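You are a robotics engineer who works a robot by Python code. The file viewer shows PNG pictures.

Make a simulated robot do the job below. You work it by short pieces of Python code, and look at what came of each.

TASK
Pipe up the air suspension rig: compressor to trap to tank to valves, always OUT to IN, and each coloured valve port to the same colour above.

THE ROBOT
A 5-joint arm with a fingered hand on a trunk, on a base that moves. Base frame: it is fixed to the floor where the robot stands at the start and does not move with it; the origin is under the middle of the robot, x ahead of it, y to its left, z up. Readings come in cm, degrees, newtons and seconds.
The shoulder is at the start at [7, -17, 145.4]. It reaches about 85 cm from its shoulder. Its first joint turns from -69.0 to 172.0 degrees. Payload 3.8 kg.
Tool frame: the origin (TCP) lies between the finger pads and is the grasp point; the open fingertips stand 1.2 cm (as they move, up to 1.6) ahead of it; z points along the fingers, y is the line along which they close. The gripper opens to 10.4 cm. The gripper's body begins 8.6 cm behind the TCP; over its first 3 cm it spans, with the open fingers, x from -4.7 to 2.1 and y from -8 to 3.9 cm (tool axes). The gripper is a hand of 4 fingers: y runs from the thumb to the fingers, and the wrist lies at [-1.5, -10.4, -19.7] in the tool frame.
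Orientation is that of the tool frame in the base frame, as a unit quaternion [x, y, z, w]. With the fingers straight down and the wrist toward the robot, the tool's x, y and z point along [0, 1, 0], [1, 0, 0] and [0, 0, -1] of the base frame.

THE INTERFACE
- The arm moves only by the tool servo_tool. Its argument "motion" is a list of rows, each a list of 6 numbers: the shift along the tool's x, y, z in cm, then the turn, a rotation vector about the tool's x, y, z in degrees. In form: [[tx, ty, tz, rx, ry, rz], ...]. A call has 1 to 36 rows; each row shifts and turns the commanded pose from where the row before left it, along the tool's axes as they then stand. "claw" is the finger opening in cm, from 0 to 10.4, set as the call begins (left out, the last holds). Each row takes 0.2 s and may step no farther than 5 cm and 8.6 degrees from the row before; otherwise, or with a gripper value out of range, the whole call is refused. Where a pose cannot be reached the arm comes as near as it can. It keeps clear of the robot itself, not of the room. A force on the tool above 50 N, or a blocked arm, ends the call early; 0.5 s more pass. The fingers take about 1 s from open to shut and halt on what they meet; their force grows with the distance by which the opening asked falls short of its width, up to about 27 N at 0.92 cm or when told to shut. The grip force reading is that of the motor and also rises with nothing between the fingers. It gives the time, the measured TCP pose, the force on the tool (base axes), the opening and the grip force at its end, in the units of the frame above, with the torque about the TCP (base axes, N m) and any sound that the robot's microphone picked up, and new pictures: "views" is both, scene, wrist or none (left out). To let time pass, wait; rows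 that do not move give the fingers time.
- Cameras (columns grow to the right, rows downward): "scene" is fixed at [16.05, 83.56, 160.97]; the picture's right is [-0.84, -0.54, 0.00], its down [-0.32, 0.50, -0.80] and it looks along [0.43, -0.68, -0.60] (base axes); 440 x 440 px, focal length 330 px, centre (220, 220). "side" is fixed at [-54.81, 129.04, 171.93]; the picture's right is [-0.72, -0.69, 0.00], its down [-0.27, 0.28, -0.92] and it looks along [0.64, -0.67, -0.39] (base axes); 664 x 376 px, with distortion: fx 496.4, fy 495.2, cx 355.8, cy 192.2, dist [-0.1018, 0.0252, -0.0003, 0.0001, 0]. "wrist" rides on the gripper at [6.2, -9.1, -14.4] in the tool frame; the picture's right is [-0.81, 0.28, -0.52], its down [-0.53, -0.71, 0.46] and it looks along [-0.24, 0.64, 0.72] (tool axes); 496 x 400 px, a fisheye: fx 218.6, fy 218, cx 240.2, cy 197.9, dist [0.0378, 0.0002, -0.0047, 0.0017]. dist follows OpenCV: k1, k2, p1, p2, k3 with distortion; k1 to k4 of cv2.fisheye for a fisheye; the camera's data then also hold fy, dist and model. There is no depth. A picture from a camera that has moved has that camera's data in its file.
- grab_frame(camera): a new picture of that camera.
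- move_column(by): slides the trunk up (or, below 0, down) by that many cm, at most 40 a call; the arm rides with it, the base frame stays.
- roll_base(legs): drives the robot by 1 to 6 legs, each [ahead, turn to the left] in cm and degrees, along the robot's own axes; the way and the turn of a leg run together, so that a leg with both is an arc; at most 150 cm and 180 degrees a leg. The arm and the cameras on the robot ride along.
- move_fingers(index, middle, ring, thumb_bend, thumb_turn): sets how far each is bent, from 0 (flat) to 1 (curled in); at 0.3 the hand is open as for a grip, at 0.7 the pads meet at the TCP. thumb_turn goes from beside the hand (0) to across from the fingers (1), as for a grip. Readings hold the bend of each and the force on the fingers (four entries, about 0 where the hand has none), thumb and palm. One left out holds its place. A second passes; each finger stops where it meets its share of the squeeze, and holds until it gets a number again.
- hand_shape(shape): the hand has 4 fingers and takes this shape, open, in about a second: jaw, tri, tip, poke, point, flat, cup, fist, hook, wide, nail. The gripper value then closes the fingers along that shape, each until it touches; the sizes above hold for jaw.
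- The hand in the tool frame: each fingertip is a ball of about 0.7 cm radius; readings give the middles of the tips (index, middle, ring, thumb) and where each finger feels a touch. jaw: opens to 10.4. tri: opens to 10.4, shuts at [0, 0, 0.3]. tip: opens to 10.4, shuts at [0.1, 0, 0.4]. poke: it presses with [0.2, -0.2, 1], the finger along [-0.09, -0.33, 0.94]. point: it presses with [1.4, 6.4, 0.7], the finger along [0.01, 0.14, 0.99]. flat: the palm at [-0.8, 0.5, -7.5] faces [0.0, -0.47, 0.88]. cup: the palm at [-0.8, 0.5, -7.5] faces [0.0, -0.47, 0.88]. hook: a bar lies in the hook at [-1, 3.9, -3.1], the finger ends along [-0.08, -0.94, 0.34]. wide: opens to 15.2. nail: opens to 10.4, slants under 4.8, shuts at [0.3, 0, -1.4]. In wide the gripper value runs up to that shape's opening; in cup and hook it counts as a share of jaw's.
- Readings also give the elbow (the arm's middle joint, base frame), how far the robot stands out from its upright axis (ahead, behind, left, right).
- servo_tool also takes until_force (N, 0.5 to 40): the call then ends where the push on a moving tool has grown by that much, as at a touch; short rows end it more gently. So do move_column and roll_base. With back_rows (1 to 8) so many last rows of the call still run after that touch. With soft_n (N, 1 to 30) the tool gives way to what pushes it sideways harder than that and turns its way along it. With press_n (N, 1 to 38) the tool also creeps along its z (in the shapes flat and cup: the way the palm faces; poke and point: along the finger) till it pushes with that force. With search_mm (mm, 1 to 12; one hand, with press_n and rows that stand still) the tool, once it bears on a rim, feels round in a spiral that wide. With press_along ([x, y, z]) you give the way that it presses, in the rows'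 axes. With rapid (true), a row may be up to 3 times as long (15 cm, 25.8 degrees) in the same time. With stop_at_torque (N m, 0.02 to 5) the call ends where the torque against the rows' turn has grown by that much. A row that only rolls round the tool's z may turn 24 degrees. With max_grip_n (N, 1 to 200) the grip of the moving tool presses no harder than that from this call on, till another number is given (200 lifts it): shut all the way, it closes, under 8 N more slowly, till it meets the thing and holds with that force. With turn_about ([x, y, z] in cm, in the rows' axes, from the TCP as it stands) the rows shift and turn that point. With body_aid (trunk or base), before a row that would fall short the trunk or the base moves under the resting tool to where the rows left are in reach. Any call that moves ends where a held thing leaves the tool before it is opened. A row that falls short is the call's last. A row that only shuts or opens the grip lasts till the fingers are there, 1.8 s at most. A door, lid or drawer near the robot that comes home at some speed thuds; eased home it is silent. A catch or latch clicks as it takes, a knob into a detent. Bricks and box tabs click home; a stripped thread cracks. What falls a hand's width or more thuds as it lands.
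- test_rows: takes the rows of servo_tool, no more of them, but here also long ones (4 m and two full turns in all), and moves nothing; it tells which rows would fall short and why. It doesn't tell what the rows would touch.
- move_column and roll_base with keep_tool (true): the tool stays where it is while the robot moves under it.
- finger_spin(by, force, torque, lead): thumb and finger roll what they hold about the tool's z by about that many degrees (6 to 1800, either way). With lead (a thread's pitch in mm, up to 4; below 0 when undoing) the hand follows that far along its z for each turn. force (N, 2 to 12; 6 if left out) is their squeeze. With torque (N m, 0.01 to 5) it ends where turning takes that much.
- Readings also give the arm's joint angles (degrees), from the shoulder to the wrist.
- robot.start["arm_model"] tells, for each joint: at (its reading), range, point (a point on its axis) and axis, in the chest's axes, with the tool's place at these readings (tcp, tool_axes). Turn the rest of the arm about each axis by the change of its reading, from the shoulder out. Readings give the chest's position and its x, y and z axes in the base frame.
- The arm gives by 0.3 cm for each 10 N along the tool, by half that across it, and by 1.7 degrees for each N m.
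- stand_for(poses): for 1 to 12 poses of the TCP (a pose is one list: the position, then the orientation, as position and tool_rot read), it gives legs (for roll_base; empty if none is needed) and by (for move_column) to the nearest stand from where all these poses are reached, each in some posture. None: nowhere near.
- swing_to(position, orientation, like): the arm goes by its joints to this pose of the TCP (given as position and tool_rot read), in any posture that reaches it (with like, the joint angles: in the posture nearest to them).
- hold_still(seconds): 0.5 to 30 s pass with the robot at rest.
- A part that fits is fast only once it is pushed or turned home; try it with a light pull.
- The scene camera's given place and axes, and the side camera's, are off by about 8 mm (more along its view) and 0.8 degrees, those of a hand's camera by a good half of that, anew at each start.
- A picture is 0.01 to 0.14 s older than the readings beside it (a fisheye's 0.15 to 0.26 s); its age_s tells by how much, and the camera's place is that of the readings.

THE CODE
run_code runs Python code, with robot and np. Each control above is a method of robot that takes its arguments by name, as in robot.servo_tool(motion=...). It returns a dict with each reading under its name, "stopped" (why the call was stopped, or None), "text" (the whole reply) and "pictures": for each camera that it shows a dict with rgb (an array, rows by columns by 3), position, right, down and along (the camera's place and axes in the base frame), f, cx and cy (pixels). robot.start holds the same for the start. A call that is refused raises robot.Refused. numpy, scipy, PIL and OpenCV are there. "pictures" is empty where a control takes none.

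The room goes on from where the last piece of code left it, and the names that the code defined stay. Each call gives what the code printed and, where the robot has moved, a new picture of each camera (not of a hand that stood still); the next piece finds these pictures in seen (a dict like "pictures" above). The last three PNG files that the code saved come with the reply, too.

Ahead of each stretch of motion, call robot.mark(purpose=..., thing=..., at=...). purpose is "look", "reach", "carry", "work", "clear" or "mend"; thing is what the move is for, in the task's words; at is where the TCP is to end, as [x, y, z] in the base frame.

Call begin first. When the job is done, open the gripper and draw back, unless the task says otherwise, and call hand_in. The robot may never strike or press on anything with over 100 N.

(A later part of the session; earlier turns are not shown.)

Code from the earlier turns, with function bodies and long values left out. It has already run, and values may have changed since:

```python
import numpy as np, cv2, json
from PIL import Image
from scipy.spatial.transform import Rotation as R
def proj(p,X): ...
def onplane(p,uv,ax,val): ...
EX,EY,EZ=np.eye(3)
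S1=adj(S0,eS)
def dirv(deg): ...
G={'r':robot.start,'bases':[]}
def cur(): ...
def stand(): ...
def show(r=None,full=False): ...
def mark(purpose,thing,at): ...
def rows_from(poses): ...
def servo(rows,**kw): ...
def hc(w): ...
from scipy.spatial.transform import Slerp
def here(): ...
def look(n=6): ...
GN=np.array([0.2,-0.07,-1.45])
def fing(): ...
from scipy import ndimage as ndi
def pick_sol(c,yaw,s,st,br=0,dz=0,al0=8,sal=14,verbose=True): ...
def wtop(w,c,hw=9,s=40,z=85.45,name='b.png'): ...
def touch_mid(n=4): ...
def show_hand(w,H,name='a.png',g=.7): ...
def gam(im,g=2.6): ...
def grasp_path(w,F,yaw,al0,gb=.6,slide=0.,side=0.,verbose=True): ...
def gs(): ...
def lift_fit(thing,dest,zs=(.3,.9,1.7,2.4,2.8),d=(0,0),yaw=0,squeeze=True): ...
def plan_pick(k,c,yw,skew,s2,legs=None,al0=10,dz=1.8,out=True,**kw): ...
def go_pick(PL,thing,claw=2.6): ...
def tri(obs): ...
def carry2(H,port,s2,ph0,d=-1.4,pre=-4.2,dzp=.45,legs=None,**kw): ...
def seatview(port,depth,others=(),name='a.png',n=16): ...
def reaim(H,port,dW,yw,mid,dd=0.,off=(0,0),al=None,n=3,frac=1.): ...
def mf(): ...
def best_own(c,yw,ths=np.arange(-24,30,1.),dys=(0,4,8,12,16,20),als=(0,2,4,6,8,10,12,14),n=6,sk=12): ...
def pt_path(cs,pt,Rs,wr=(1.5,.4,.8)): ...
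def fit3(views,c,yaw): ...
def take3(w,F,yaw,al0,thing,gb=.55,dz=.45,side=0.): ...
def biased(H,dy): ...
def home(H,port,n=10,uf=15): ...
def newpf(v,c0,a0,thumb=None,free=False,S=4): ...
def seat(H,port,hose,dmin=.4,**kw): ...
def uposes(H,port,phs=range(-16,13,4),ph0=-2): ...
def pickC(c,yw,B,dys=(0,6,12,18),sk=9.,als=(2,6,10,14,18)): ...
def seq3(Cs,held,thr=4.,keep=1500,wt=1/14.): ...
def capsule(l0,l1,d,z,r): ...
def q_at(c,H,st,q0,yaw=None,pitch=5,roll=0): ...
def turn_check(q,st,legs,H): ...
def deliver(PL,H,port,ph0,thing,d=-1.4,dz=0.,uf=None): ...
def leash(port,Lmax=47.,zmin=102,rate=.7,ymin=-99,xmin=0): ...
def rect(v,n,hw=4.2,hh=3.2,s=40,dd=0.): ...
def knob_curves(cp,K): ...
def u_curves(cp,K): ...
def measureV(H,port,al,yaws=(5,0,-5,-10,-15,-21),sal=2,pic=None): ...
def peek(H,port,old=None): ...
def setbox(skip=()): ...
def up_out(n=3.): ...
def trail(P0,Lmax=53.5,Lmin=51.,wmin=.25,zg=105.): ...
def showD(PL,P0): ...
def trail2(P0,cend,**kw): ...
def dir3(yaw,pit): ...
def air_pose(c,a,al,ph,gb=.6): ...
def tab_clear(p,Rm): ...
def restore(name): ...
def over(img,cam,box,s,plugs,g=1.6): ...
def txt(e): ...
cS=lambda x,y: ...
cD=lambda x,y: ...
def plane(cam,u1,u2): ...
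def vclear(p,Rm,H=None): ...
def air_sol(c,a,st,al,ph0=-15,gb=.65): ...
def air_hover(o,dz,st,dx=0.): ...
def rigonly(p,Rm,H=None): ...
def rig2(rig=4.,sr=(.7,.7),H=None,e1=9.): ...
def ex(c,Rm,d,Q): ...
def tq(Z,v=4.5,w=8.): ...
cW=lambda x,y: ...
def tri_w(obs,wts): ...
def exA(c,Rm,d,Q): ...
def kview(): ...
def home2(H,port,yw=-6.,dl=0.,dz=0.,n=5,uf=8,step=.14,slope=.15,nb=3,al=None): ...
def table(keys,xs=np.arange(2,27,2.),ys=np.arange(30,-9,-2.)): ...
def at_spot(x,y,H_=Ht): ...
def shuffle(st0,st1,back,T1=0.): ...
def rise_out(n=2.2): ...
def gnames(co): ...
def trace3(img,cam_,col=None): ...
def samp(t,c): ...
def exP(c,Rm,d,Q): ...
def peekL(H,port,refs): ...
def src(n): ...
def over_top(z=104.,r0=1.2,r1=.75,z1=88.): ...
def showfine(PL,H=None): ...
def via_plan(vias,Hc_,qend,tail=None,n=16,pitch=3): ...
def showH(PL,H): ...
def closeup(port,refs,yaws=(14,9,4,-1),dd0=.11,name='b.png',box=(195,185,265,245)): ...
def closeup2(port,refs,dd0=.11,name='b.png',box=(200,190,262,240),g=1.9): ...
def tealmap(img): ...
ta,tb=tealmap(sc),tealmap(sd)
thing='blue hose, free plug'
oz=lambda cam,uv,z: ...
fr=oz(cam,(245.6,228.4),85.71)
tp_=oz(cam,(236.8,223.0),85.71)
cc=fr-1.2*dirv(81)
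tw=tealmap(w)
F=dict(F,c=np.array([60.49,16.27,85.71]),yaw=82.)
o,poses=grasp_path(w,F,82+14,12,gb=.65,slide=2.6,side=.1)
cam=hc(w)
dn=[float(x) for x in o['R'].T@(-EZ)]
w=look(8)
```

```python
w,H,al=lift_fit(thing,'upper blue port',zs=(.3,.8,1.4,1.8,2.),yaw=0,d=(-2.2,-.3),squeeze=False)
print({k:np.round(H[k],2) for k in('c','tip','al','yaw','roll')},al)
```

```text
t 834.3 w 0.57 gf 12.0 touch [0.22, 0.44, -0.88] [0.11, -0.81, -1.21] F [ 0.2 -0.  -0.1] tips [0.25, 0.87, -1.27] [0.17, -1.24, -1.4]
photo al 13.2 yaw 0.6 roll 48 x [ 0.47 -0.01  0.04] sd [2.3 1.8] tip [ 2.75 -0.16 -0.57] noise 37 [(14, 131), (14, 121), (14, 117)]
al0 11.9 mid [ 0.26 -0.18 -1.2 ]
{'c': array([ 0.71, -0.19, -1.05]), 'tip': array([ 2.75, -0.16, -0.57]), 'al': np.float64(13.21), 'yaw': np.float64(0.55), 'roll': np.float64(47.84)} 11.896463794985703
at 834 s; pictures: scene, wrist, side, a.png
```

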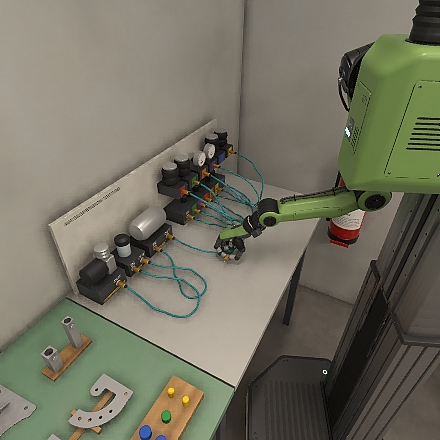

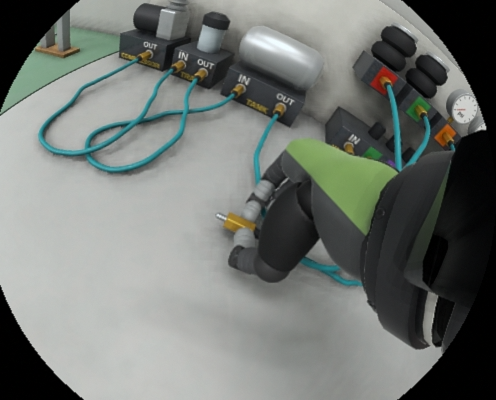

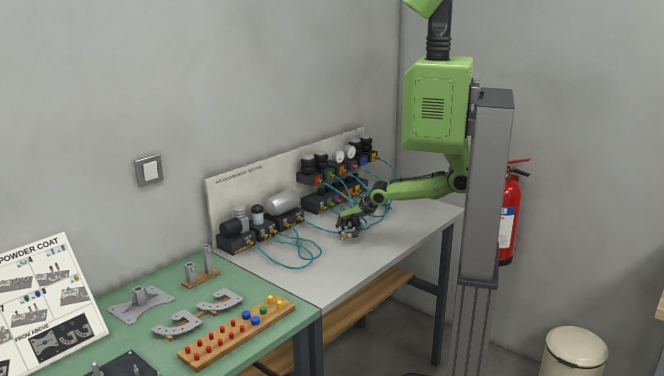

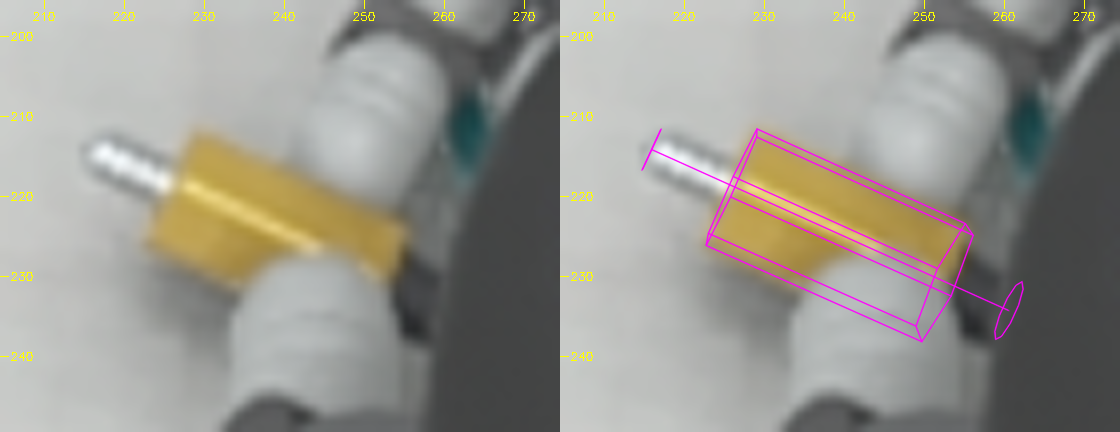

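```python
st=stand(); p0,R0=here(); c0=p0+R0@GN; print(np.round(c0,2),np.degrees(np.arctan2(R0[1,0],R0[0,0])))
for y_ in (98,101,104,107): o=pick_sol(np.array([52.5,10.2,85.71]),y_,1,st,al0=12)
o=pick_sol(np.array([52.5,10.2,85.71]),101,1,st,al0=12); tg=o['p']+o['R']@GN; print(tg)
sl=Slerp([0,1],R.from_matrix([R0,o['R']]))
cs=[np.array(x) for x in ((57.2,14.7,87.6),(55.6,13.3,87.3),(54.1,11.7,86.9),(53.1,10.4,86.55),(tg[0],tg[1],86.25))]
ps=pt_path(cs,GN,[sl(u).as_matrix() for u in(.15,.4,.7,.92,1)])
print([round(float((p+Rm@H['c'])[2]),2) for p,Rm in ps],[round(float((p+Rm@H['tip'])[2]),2) for p,Rm in ps])
```

```text
[58.34 15.26 87.66] 96.13852859712104
al 11.2 s*ph -0.5 dyaw -0.0 cost 0.0 [-33.  12. 101. -29.  35.]
al 8.6 s*ph -0.5 dyaw -0.1 cost 0.0 [-33.  12. 101. -31.  31.]
al 6.1 s*ph -0.5 dyaw -0.1 cost 0.1 [-32.  12. 101. -32.  26.]
al 3.8 s*ph -0.5 dyaw -0.1 cost 0.2 [-32.  12. 102. -32.  22.]
al 8.6 s*ph -0.5 dyaw -0.1 cost 0.0 [-33.  12. 101. -31.  31.]
[52.61  9.61 85.72]
[[ 57.2  14.7  87.6  96.9  12.2   0.3   1.9 -24.2   8.4 101.2 -38.4  31.9]
 [ 55.6  13.3  87.3  98.1  11.2   0.4   1.5 -27.3   9.3 102.3 -36.7  31.3]
 [ 54.1  11.7  86.9  99.6   9.9   0.5   1.1 -30.1  10.5 102.8 -34.6  30.8]
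 [ 53.1  10.4  86.6 100.6   9.    0.5   0.8 -32.2  11.6 102.9 -32.8  30.5]
 [ 52.6   9.6  86.2 101.    8.6   0.5   0.5 -33.1  12.4 102.5 -31.6  30.8]]
[87.32, 87.01, 86.6, 86.24, 85.93] [87.28, 86.94, 86.48, 86.08, 85.76]
at 834 s; pictures: none, as the robot has not moved
```

```python
o=pick_sol(np.array([52.5,10.2,85.71]),98.5,1,st,al0=12); tg=o['p']+o['R']@GN
sl=Slerp([0,1],R.from_matrix([R0,o['R']]))
cs=[np.array(x) for x in ((57.2,14.7,87.6),(55.6,13.3,87.3),(54.1,11.7,86.9),(53.1,10.4,86.5),(tg[0],tg[1],86.05))]
ps=pt_path(cs,GN,[sl(u).as_matrix() for u in(.15,.4,.7,.92,1)])
mark('mend',thing,ps[-1][0])
servo(rows_from([(p0,R0)]+ps)+[[0]*6]); gs()
w=look(8); wtop(w,tg,hw=12,s=32)
```

```text
al 10.8 s*ph -0.5 dyaw -0.0 cost 0.0 [-33.  12. 101. -30.  34.]
[[ 57.2  14.7  87.6  96.5  12.5   0.3   1.9 -24.3   8.4 101.2 -38.3  32.4]
 [ 55.6  13.3  87.3  97.2  12.1   0.3   1.5 -27.4   9.3 102.2 -36.3  32.7]
 [ 54.1  11.7  86.9  97.9  11.4   0.4   1.1 -30.4  10.6 102.6 -33.9  33.1]
 [ 53.1  10.4  86.5  98.4  11.    0.5   0.7 -32.4  11.8 102.4 -31.8  33.7]
 [ 52.6   9.6  86.1  98.6  10.8   0.5   0.3 -33.3  12.5 101.7 -30.1  34.1]]
t 836.2 w 0.61 gf 12.0 touch [0.16, 0.54, -0.98] [0.07, -0.83, -1.08] F [0.9 0.9 2.2] tips [0.41, 0.92, -1.31] [0.17, -1.24, -1.4]
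at 836 s; pictures: scene, wrist, side, b.png
```

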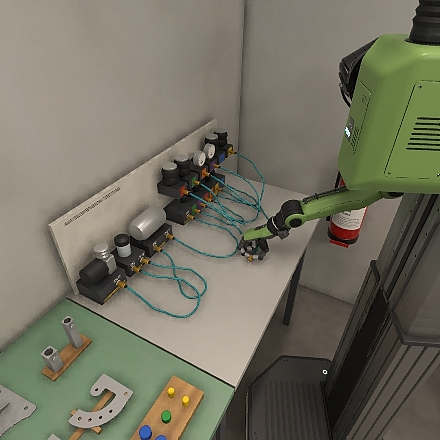

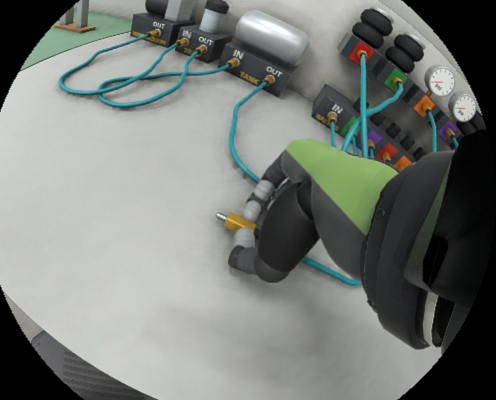

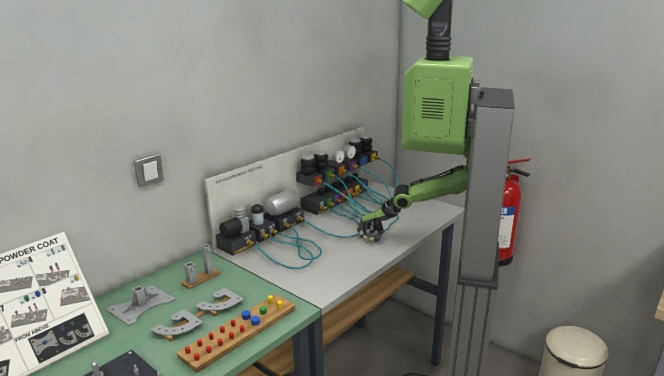

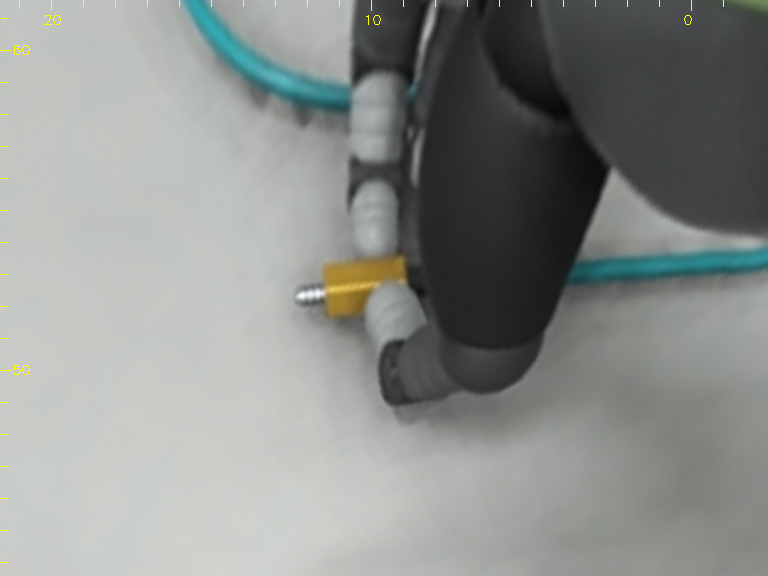

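```python
p0,R0=here(); c0=p0+R0@GN; dn=[float(x) for x in R0.T@(-EZ)]
mark('mend',thing,p0-.3*EZ)
a_=dirv(98)
ps=pt_path([c0,c0+.03*EZ,c0-.1*a_-.1*EZ,c0-.2*a_-.27*EZ],GN,[R0]*4)
servo(rows_from([(p0,R0)]+ps),claw=1.9); gs()
w=look(8); im1=cv2.resize(gam(w['rgb'][180:270,195:285],1.3),None,fx=6,fy=6,interpolation=cv2.INTER_CUBIC); Image.fromarray(im1).save('a.png'); print((lambda p,Rm:p+Rm@GN)(*here()))
```

```text
[[ 52.5   9.7  86.1  98.4  11.2   0.7   0.4 -33.5  12.4 101.7 -29.7  34.4]
 [ 52.5   9.7  86.2  98.4  11.2   0.7   0.4 -33.5  12.4 101.8 -29.7  34.5]
 [ 52.5   9.6  86.   98.4  11.2   0.7   0.3 -33.5  12.5 101.5 -29.5  34.5]
 [ 52.5   9.5  85.9  98.4  11.1   0.7   0.1 -33.4  12.5 101.1 -29.2  34.5]]
t 837.9 w 1.92 gf 0.1 touch [0.08, 1.54, -0.7] [-0.21, -1.99, -0.86] F [-0.1 -0.7  2.5] tips [0.36, 1.65, -1.33] [0.29, -1.67, -1.49]
[52.5   9.49 85.79]
at 838 s; pictures: scene, wrist, side, a.png
```

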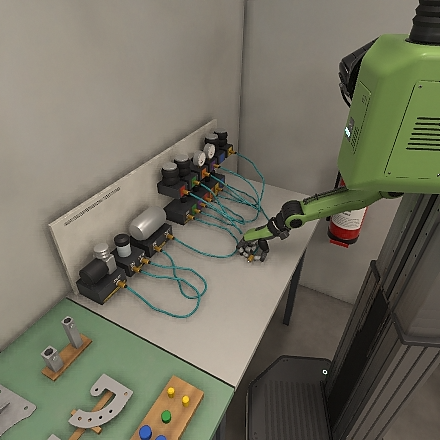

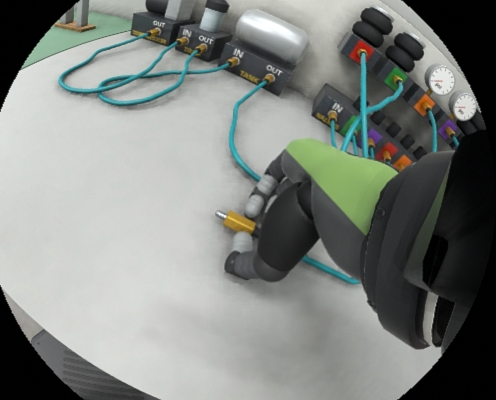

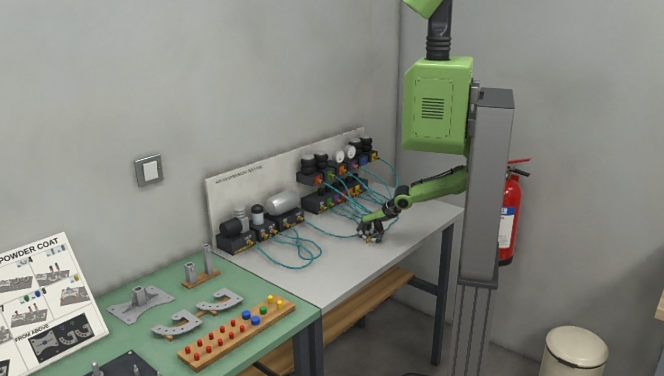

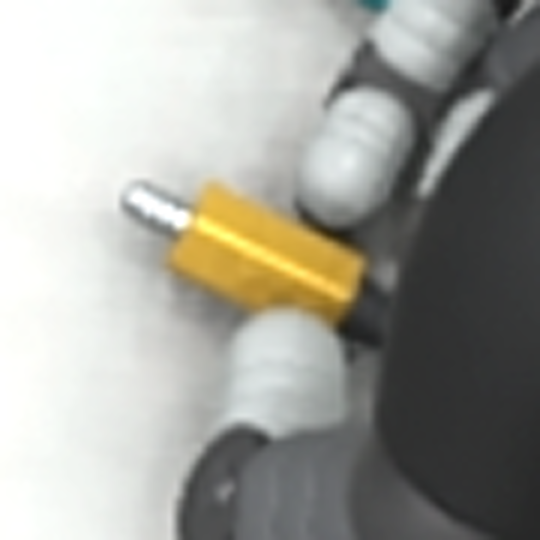

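```python
servo([[0]*6]*2,claw=0,max_grip_n=10,press_n=3,press_along=dn); gs()
w=look(8); im1=cv2.resize(gam(w['rgb'][180:270,195:285],1.3),None,fx=6,fy=6,interpolation=cv2.INTER_CUBIC); Image.fromarray(im1).save('a.png'); print((lambda p,Rm:p+Rm@GN)(*here()))
print(np.round(touch_mid(5),2))
```

```text
t 838.8 w 1.14 gf 9.9 touch [0.29, 0.68, -1.36] [0.23, -0.84, -1.57] F [ 0.2 -0.1  2.3] tips [0.41, 1.08, -1.4] [0.34, -1.42, -1.5]
[52.45  9.44 85.71]
[ 0.28 -0.12 -1.46]
at 839 s; pictures: scene, wrist, side, a.png
```

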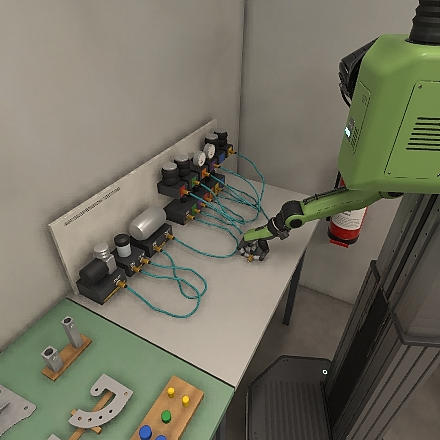

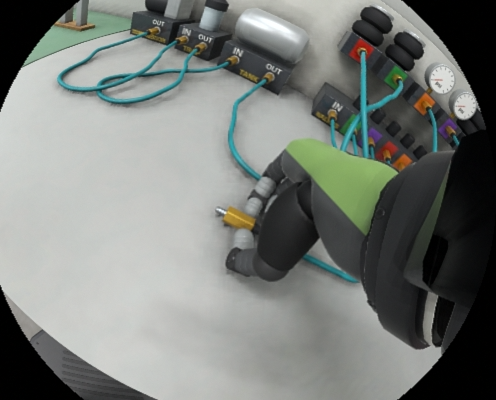

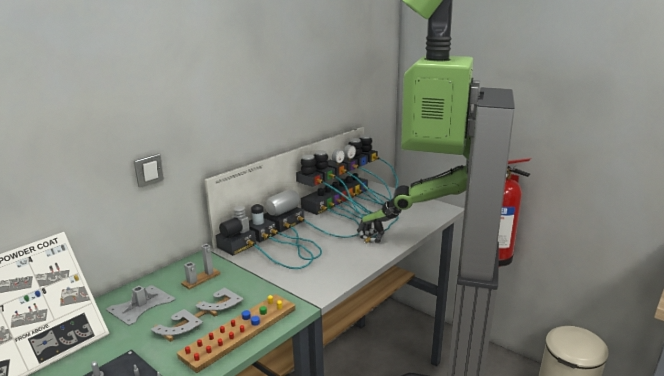

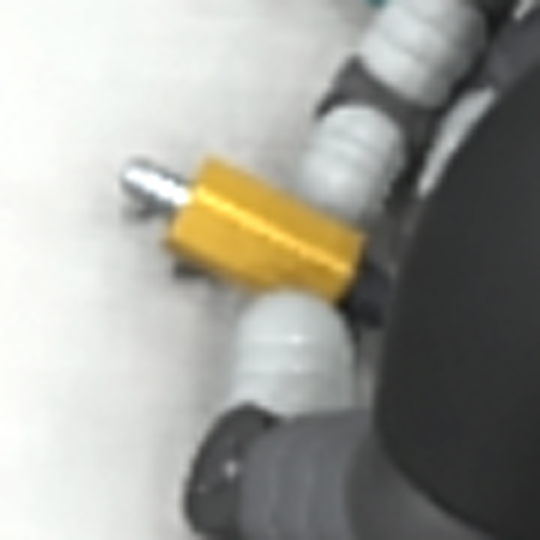

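```python
servo([[0]*6]*2,claw=0,max_grip_n=200,press_n=3,press_along=dn); gs()
if G['r']['grasp_force']>22:
    w,H,al=lift_fit(thing,'upper blue port',yaw=-2,d=(-.5,-.8),squeeze=False)
    print({k:np.round(H[k],2) for k in('c','tip','al','yaw','roll')},al)
```

```text
t 839.7 w 0.81 gf 24.2 touch [0.28, 0.64, -1.31] [0.35, -0.71, -1.62] F [-0.2 -0.1  2.1] tips [0.45, 1.01, -1.37] [0.2, -1.17, -1.73]
t 841.3 w 0.64 gf 12.7 touch [0.49, 0.62, -1.29] [0.34, -0.7, -1.65] F [-0.4  0.1 -0. ] tips [0.41, 1.03, -1.31] [0.3, -1.15, -1.6]
photo al 13.3 yaw 2.4 roll 31 x [ 0.7  -0.01  0.01] sd [1.1 0.8] tip [ 3.07  0.06 -0.82] noise 29 [(12, 80), (13, 76), (13, 75)]
al0 11.2 mid [ 0.36 -0.05 -1.47]
{'c': array([ 1.03, -0.03, -1.3 ]), 'tip': array([ 3.07,  0.06, -0.82]), 'al': np.float64(13.35), 'yaw': np.float64(2.43), 'roll': np.float64(31.16)} 11.168308538073841
at 841 s; pictures: scene, wrist, side, a.png
```

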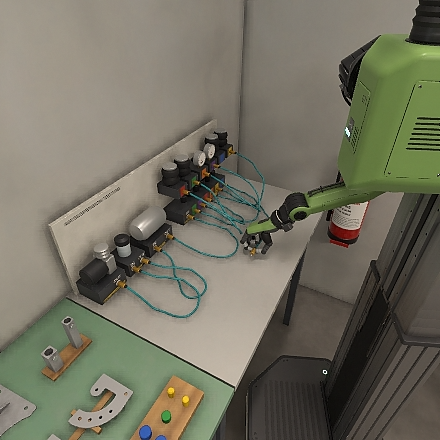

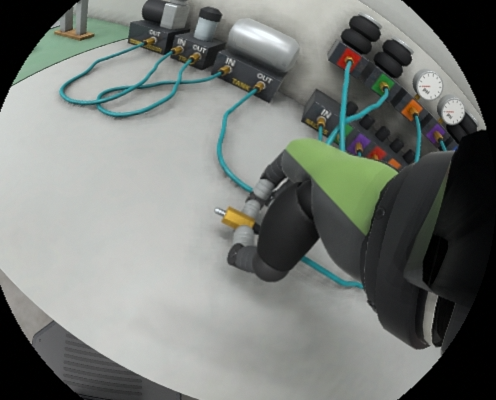

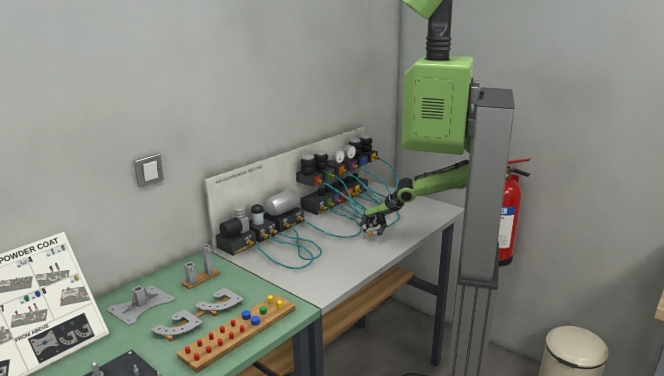

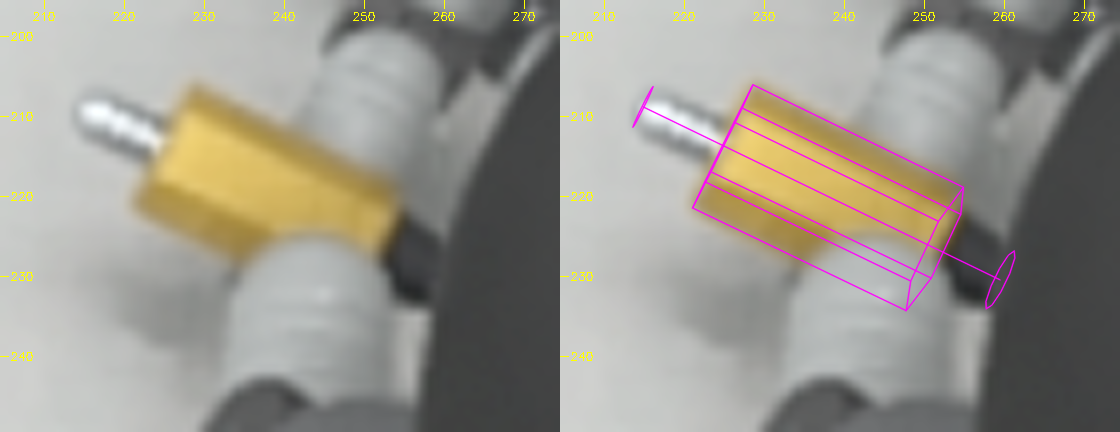

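```python
import linecache,re
ks=[k for k in linecache.cache if k.startswith('code')]; print(len(ks))
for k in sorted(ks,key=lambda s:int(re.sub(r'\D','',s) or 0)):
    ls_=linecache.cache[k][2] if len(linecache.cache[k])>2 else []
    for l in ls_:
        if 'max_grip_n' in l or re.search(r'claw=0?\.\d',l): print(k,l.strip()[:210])
print(G['r']['text'])
```

```text
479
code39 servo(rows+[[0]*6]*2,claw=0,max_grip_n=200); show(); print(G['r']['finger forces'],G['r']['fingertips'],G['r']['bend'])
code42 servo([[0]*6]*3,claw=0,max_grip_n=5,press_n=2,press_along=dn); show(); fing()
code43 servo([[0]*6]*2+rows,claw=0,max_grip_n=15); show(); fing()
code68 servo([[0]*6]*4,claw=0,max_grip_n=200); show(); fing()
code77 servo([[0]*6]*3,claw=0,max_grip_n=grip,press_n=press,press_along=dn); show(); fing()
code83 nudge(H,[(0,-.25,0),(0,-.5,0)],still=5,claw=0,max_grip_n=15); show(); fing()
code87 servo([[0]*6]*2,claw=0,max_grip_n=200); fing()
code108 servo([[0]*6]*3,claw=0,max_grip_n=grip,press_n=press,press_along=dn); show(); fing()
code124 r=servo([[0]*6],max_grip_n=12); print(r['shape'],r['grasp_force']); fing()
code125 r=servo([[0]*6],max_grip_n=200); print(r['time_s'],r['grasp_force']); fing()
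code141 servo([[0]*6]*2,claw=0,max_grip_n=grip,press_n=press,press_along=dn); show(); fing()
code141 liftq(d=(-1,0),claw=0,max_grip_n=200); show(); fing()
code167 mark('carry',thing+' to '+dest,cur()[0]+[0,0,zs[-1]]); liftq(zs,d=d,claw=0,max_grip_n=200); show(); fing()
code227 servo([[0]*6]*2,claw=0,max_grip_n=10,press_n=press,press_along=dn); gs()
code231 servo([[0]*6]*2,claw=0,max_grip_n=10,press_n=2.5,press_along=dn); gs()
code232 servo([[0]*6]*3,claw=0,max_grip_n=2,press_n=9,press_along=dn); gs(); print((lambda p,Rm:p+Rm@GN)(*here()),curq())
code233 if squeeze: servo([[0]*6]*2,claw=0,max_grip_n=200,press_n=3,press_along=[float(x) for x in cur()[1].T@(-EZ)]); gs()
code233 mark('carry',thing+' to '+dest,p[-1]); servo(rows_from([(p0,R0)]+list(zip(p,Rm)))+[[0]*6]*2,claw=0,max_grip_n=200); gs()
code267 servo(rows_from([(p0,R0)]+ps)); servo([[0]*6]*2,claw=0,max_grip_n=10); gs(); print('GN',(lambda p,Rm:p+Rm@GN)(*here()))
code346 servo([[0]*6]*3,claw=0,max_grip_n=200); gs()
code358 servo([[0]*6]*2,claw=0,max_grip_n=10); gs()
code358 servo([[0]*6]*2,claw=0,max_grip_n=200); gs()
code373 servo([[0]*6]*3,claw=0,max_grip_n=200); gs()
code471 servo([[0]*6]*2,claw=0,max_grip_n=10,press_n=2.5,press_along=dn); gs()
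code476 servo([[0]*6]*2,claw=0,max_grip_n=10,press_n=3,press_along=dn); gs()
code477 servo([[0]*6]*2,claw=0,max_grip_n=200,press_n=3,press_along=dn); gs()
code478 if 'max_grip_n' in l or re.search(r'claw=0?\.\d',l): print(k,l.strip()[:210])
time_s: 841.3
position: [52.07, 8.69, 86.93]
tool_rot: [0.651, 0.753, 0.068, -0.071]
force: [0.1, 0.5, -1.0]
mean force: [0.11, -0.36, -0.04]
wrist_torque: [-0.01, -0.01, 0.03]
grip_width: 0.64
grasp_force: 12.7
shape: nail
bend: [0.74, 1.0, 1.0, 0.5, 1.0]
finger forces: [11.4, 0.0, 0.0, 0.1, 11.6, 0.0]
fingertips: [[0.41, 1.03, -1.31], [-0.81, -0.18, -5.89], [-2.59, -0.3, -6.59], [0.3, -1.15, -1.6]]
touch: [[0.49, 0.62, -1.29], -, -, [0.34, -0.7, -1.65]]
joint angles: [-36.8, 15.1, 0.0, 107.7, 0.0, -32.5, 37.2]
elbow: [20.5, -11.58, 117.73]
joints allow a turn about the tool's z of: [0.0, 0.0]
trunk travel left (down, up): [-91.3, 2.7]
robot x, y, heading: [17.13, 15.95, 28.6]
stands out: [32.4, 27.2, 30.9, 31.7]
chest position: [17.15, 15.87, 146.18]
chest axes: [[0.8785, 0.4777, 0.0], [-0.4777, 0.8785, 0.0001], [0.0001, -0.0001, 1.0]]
at 841 s; pictures: none, as the robot has not moved
```

```python
mark('mend',thing,cur()[0])
servo([[0]*6]*2,claw=0,max_grip_n=26); gs(); fing()
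```

```text
t 841.8 w 0.64 gf 11.8 touch [0.39, 0.63, -1.28] [0.32, -0.7, -1.59] F [-0.1 -0.3 -0.4] tips [0.41, 1.03, -1.31] [0.3, -1.15, -1.6]
ff [11.5, 0.0, 0.0, 0.0, 11.5, 0.1] tips [[0.41, 1.03, -1.31], [-0.81, -0.18, -5.89], [-2.59, -0.3, -6.59], [0.3, -1.15, -1.6]] bend [0.74, 1.0, 1.0, 0.5, 1.0]
at 842 s; pictures: scene, wrist, side
```

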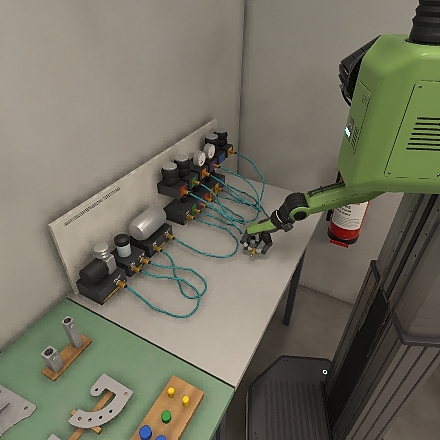

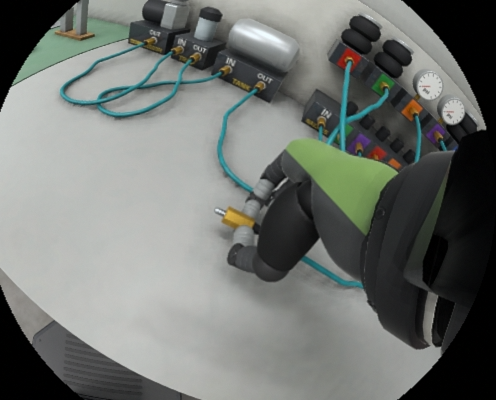

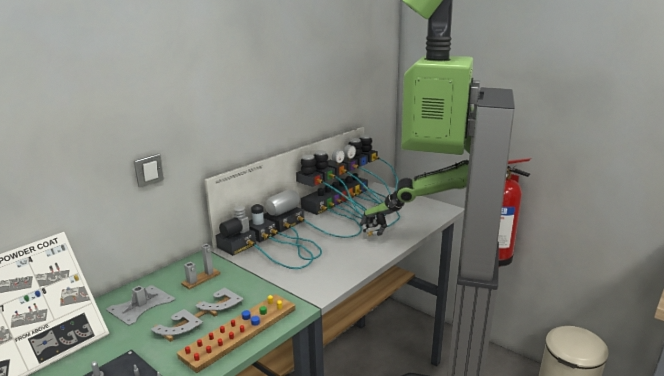

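```python
servo([[0]*6],claw=.35,max_grip_n=200); gs()
servo([[0]*6]*2,claw=0,max_grip_n=200); gs(); fing()
```

```text
t 842.5 w 0.68 gf 4.6 touch [0.4, 0.56, -1.27] [0.26, -0.78, -1.53] F [ 0.5 -0.1 -0.4] tips [0.23, 1.03, -1.32] [0.3, -1.31, -1.41]
t 843.2 w 0.83 gf 11.9 touch [0.48, 0.56, -1.43] [0.29, -0.7, -1.51] F [ 0.3 -0.  -0.4] tips [0.43, 0.99, -1.43] [0.21, -1.29, -1.61]
ff [10.0, 0.0, 0.0, 0.1, 10.0, 0.0] tips [[0.43, 0.99, -1.43], [-0.78, -0.23, -5.78], [-2.5, -0.37, -6.53], [0.21, -1.29, -1.61]] bend [0.75, 1.0, 1.0, 0.5, 1.0]
at 843 s; pictures: scene, wrist, side
```

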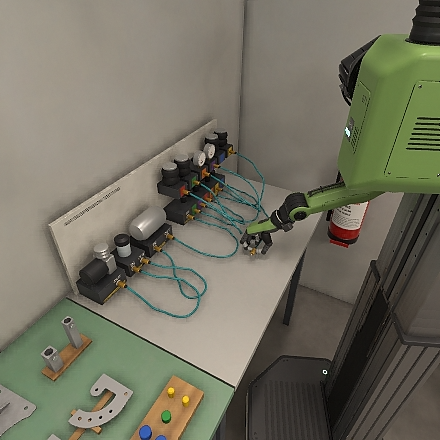

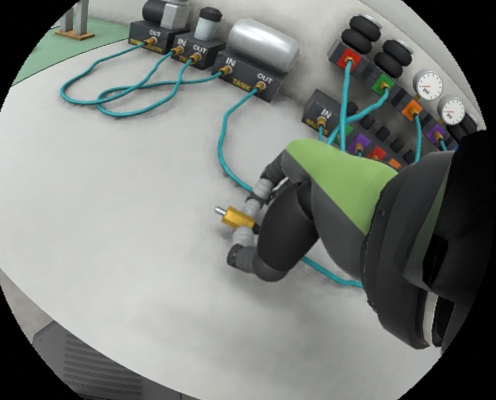

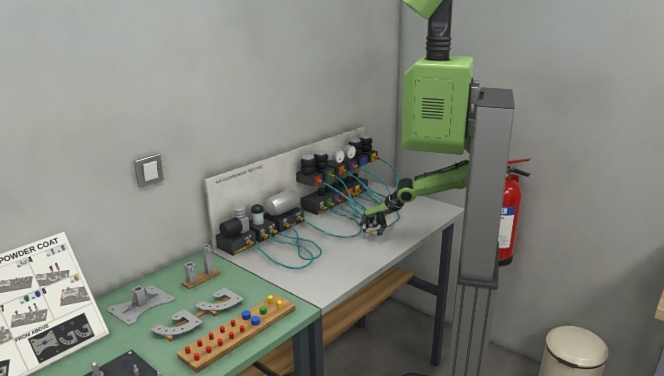

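```python
print(src('look')); print(src('servo')); print(src('touch_mid'))
w=look(8); gs(); fing(); show_hand(w,H)
```

```text
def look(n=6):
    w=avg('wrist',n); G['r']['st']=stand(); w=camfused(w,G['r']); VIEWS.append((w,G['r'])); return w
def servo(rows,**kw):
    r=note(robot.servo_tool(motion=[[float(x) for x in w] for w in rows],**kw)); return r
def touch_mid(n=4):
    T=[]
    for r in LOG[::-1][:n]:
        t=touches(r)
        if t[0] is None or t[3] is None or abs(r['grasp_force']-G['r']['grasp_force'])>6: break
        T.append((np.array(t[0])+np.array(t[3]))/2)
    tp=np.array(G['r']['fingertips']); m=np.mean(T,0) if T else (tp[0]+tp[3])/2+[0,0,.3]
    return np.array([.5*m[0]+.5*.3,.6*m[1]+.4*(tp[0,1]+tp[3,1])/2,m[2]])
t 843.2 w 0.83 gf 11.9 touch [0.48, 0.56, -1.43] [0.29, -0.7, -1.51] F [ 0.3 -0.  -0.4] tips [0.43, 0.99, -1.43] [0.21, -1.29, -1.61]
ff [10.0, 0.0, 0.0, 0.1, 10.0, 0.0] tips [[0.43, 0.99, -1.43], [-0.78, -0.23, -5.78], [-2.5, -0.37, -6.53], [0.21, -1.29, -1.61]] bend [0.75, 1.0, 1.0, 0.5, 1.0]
at 843 s; pictures: a.png
```

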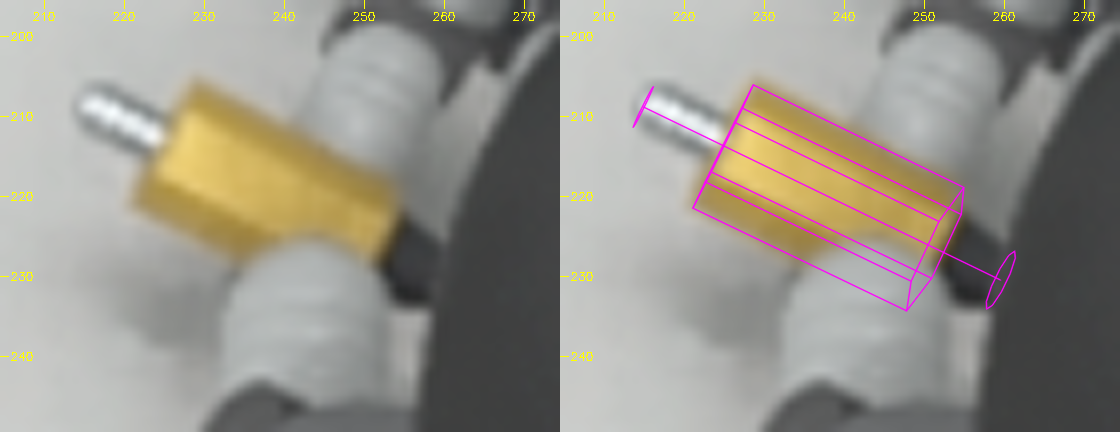

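```python
p0,R0=here(); c0=p0+R0@GN; print(c0)
cs=[c0-z*EZ for z in (.7,1.5,2.1,c0[2]-86.0)]
ps=pt_path(cs,GN,[R0]*4); dn=[float(x) for x in ps[-1][1].T@(-EZ)]
mark('mend',thing,ps[-1][0])
servo(rows_from([(p0,R0)]+ps)+[[0]*6]); gs()
servo([[0]*6]*2,claw=1.1,press_n=2.5,press_along=dn); gs(); fing(); print((lambda p,Rm:p+Rm@GN)(*here()))
w=look(8); show_hand(w,H)
```

```text
[52.    8.62 88.41]
[[ 52.    8.6  87.7  98.4  11.1   0.6   1.9 -36.2  14.7 105.9 -31.3  36.8]
 [ 52.    8.6  86.9  98.4  11.1   0.6   1.1 -35.6  14.2 104.  -30.   36.3]
 [ 52.    8.6  86.3  98.4  11.1   0.6   0.5 -35.1  13.8 102.5 -29.   35.9]
 [ 52.    8.6  86.   98.4  11.1   0.6   0.2 -34.9  13.6 101.7 -28.4  35.7]]
t 844.7 w 0.74 gf 12.3 touch [0.43, 0.55, -1.46] [0.41, -0.68, -1.61] F [-0.4  0.1 -0.1] tips [0.43, 0.99, -1.43] [0.21, -1.29, -1.61]
t 845.5 w 1.06 gf 0.1 touch [0.36, 0.63, -1.29] [0.33, -0.75, -1.59] F [ 0.1 -0.2 -0. ] tips [0.38, 1.22, -1.26] [0.33, -1.45, -1.62]
ff [0.7, 0.0, 0.0, 0.0, 0.8, 0.0] tips [[0.38, 1.22, -1.26], [-0.78, -0.23, -5.78], [-2.51, -0.43, -6.55], [0.33, -1.45, -1.62]] bend [0.74, 1.0, 1.0, 0.5, 1.0]
[52.04  8.54 85.99]
at 845 s; pictures: scene, wrist, side, a.png
```

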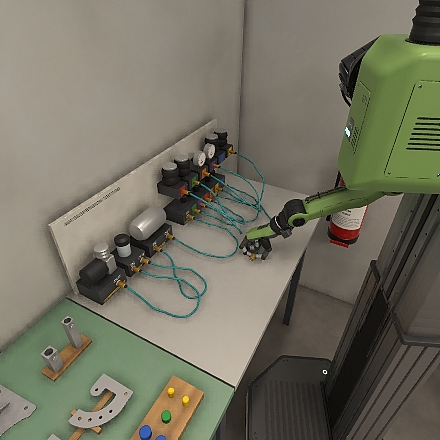

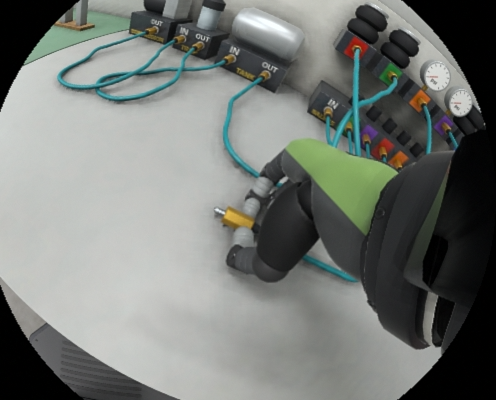

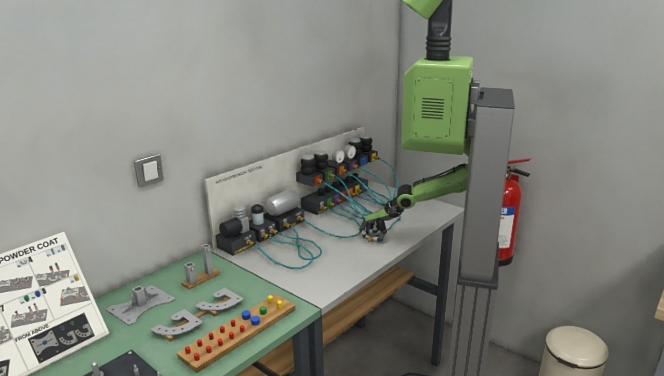

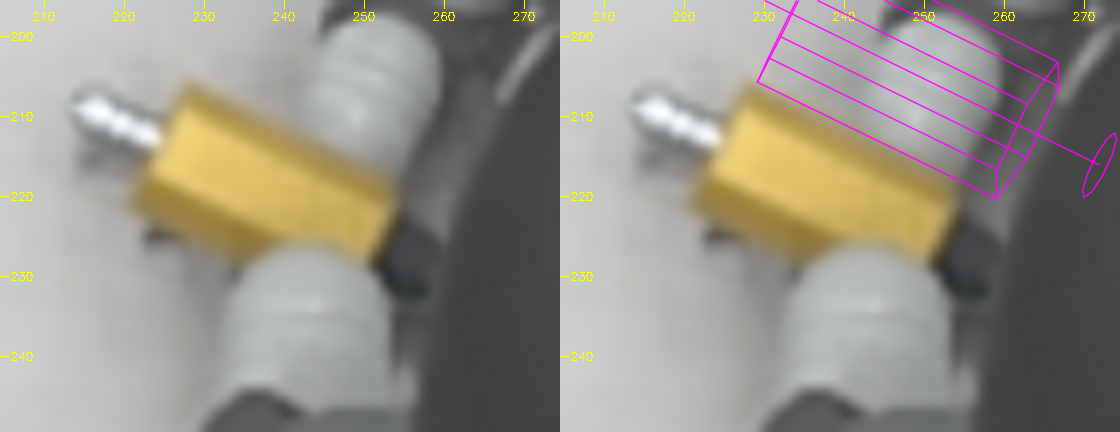

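```python
servo([[0]*6],press_n=2.5,press_along=dn); gs(); print((lambda p,Rm:p+Rm@GN)(*here()))
servo([[0]*6]*2,claw=0,max_grip_n=10,press_n=2.,press_along=dn); gs(); print((lambda p,Rm:p+Rm@GN)(*here()))
w=look(8); im1=cv2.resize(gam(w['rgb'][180:270,195:285],1.3),None,fx=6,fy=6,interpolation=cv2.INTER_CUBIC); Image.fromarray(im1).save('a.png')
```

```text
t 846.0 w 1.12 gf 0.0 touch [0.56, 0.64, -1.29] [0.33, -0.65, -1.62] F [ 0.9 -0.4  0.3] tips [0.49, 1.17, -1.27] [0.39, -1.34, -1.56]
[52.04  8.54 85.99]
t 847.5 w 0.89 gf 5.0 touch [0.32, 0.62, -1.34] [0.31, -0.77, -1.59] F [-0.2  0.2  2. ] tips [0.44, 1.14, -1.37] [0.35, -1.15, -1.65]
[52.08  8.67 85.78]
at 848 s; pictures: scene, wrist, side, a.png
```

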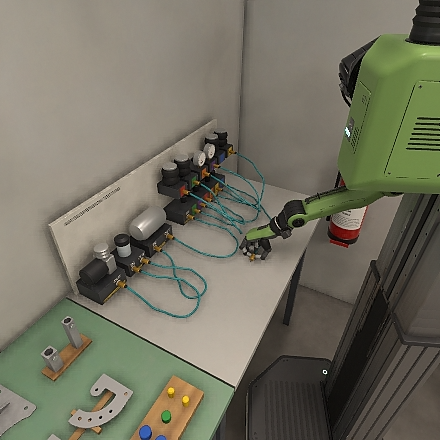

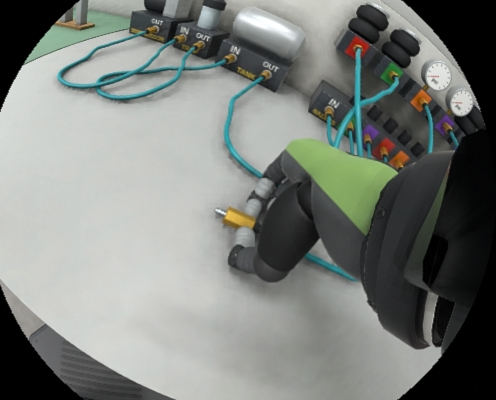

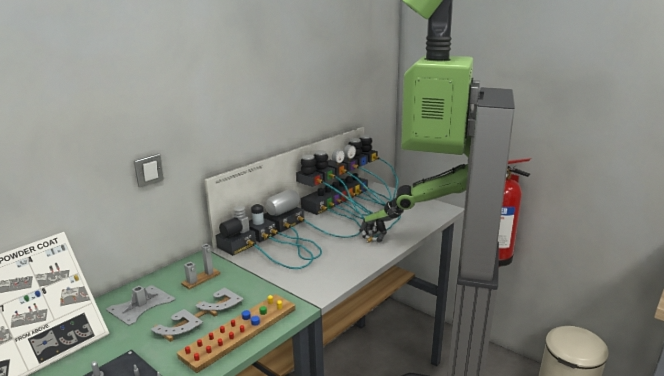

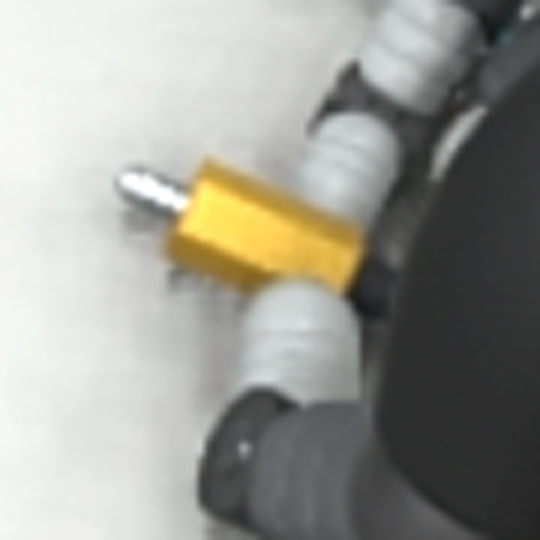

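```python
servo([[0]*6]*2,claw=0,max_grip_n=200); gs(); fing()
```

```text
t 848.4 w 0.81 gf 12.6 touch [0.42, 0.66, -1.29] [0.28, -0.73, -1.6] F [ 0.3 -0.2  1.9] tips [0.51, 0.98, -1.48] [0.19, -1.2, -1.65]
ff [11.8, 0.0, 0.0, 0.1, 10.8, 0.0] tips [[0.51, 0.98, -1.48], [-0.93, -0.24, -5.91], [-2.53, -0.4, -6.51], [0.19, -1.2, -1.65]] bend [0.74, 1.0, 1.0, 0.5, 1.0]
at 848 s; pictures: scene, wrist, side
```

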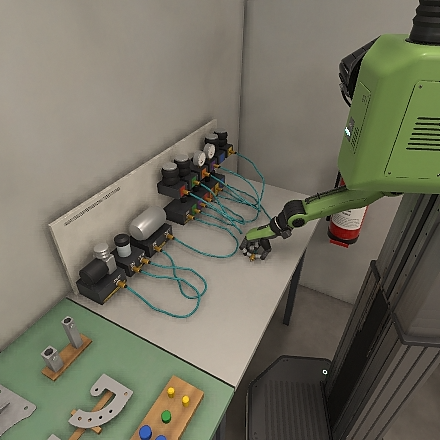

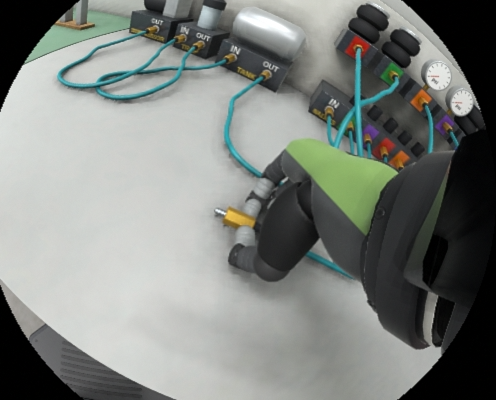

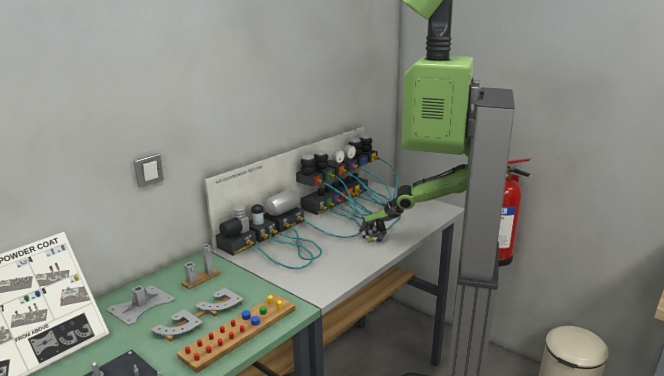

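```python
servo([[0]*6],claw=1.7); gs(); fing()
w=look(6); im1=cv2.resize(gam(w['rgb'][180:270,195:285],1.3),None,fx=6,fy=6,interpolation=cv2.INTER_CUBIC)
print((lambda p,Rm:p+Rm@GN)(*here())); Image.fromarray(im1).save('a.png')
```

```text
t 849.5 w 1.72 gf 0.0 touch [0.16, 1.55, -0.68] [-0.2, -1.79, -0.86] F [-0.  -0.1  1.9] tips [0.45, 1.47, -1.46] [0.23, -1.62, -1.55]
ff [0.6, 0.0, 0.0, 0.0, 0.7, 0.0] tips [[0.45, 1.47, -1.46], [-0.93, -0.24, -5.91], [-2.49, -0.38, -6.54], [0.23, -1.62, -1.55]] bend [0.73, 1.0, 1.0, 0.5, 1.0]
[52.05  8.7  85.76]
at 850 s; pictures: scene, wrist, side, a.png
```

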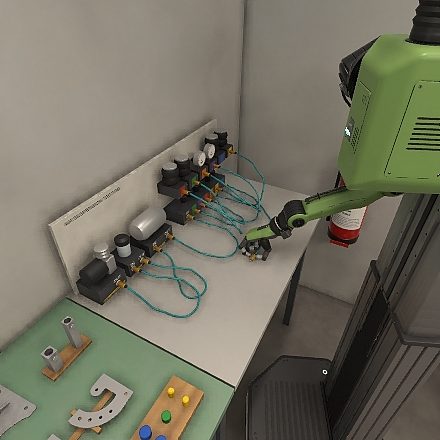

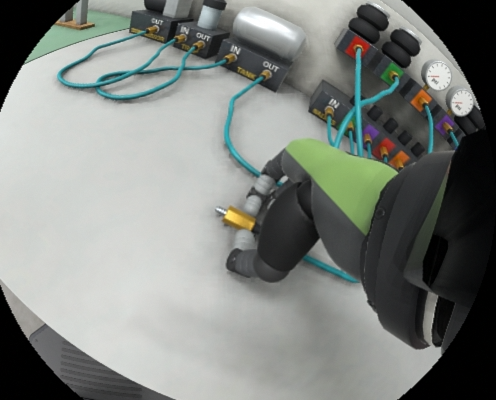

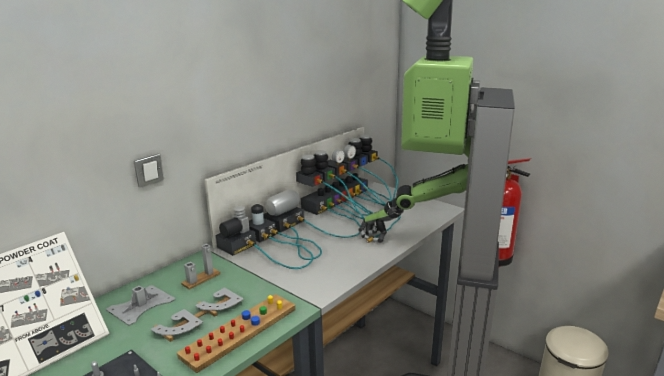

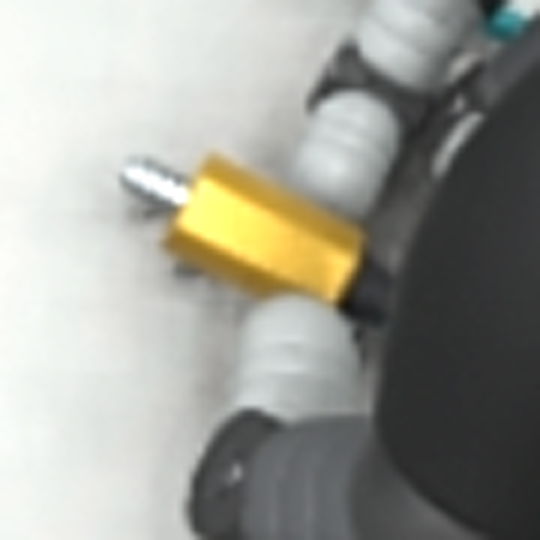

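```python
servo([[0]*6]*2,claw=0,max_grip_n=10,press_n=2.5,press_along=dn); gs()
if G['r']['grasp_force']>8.5:
    w,H,al=lift_fit(thing,'upper blue port',yaw=-2,d=(-.5,-.8),squeeze=False)
    print({k:np.round(H[k],2) for k in('c','tip','al','yaw','roll')},al)
```

```text
t 851.2 w 0.85 gf 7.9 touch [0.24, 0.54, -1.3] [0.29, -0.84, -1.47] F [-0.  -0.3  2. ] tips [0.44, 1.02, -1.32] [0.31, -1.28, -1.61]
at 851 s; pictures: scene, wrist, side
```

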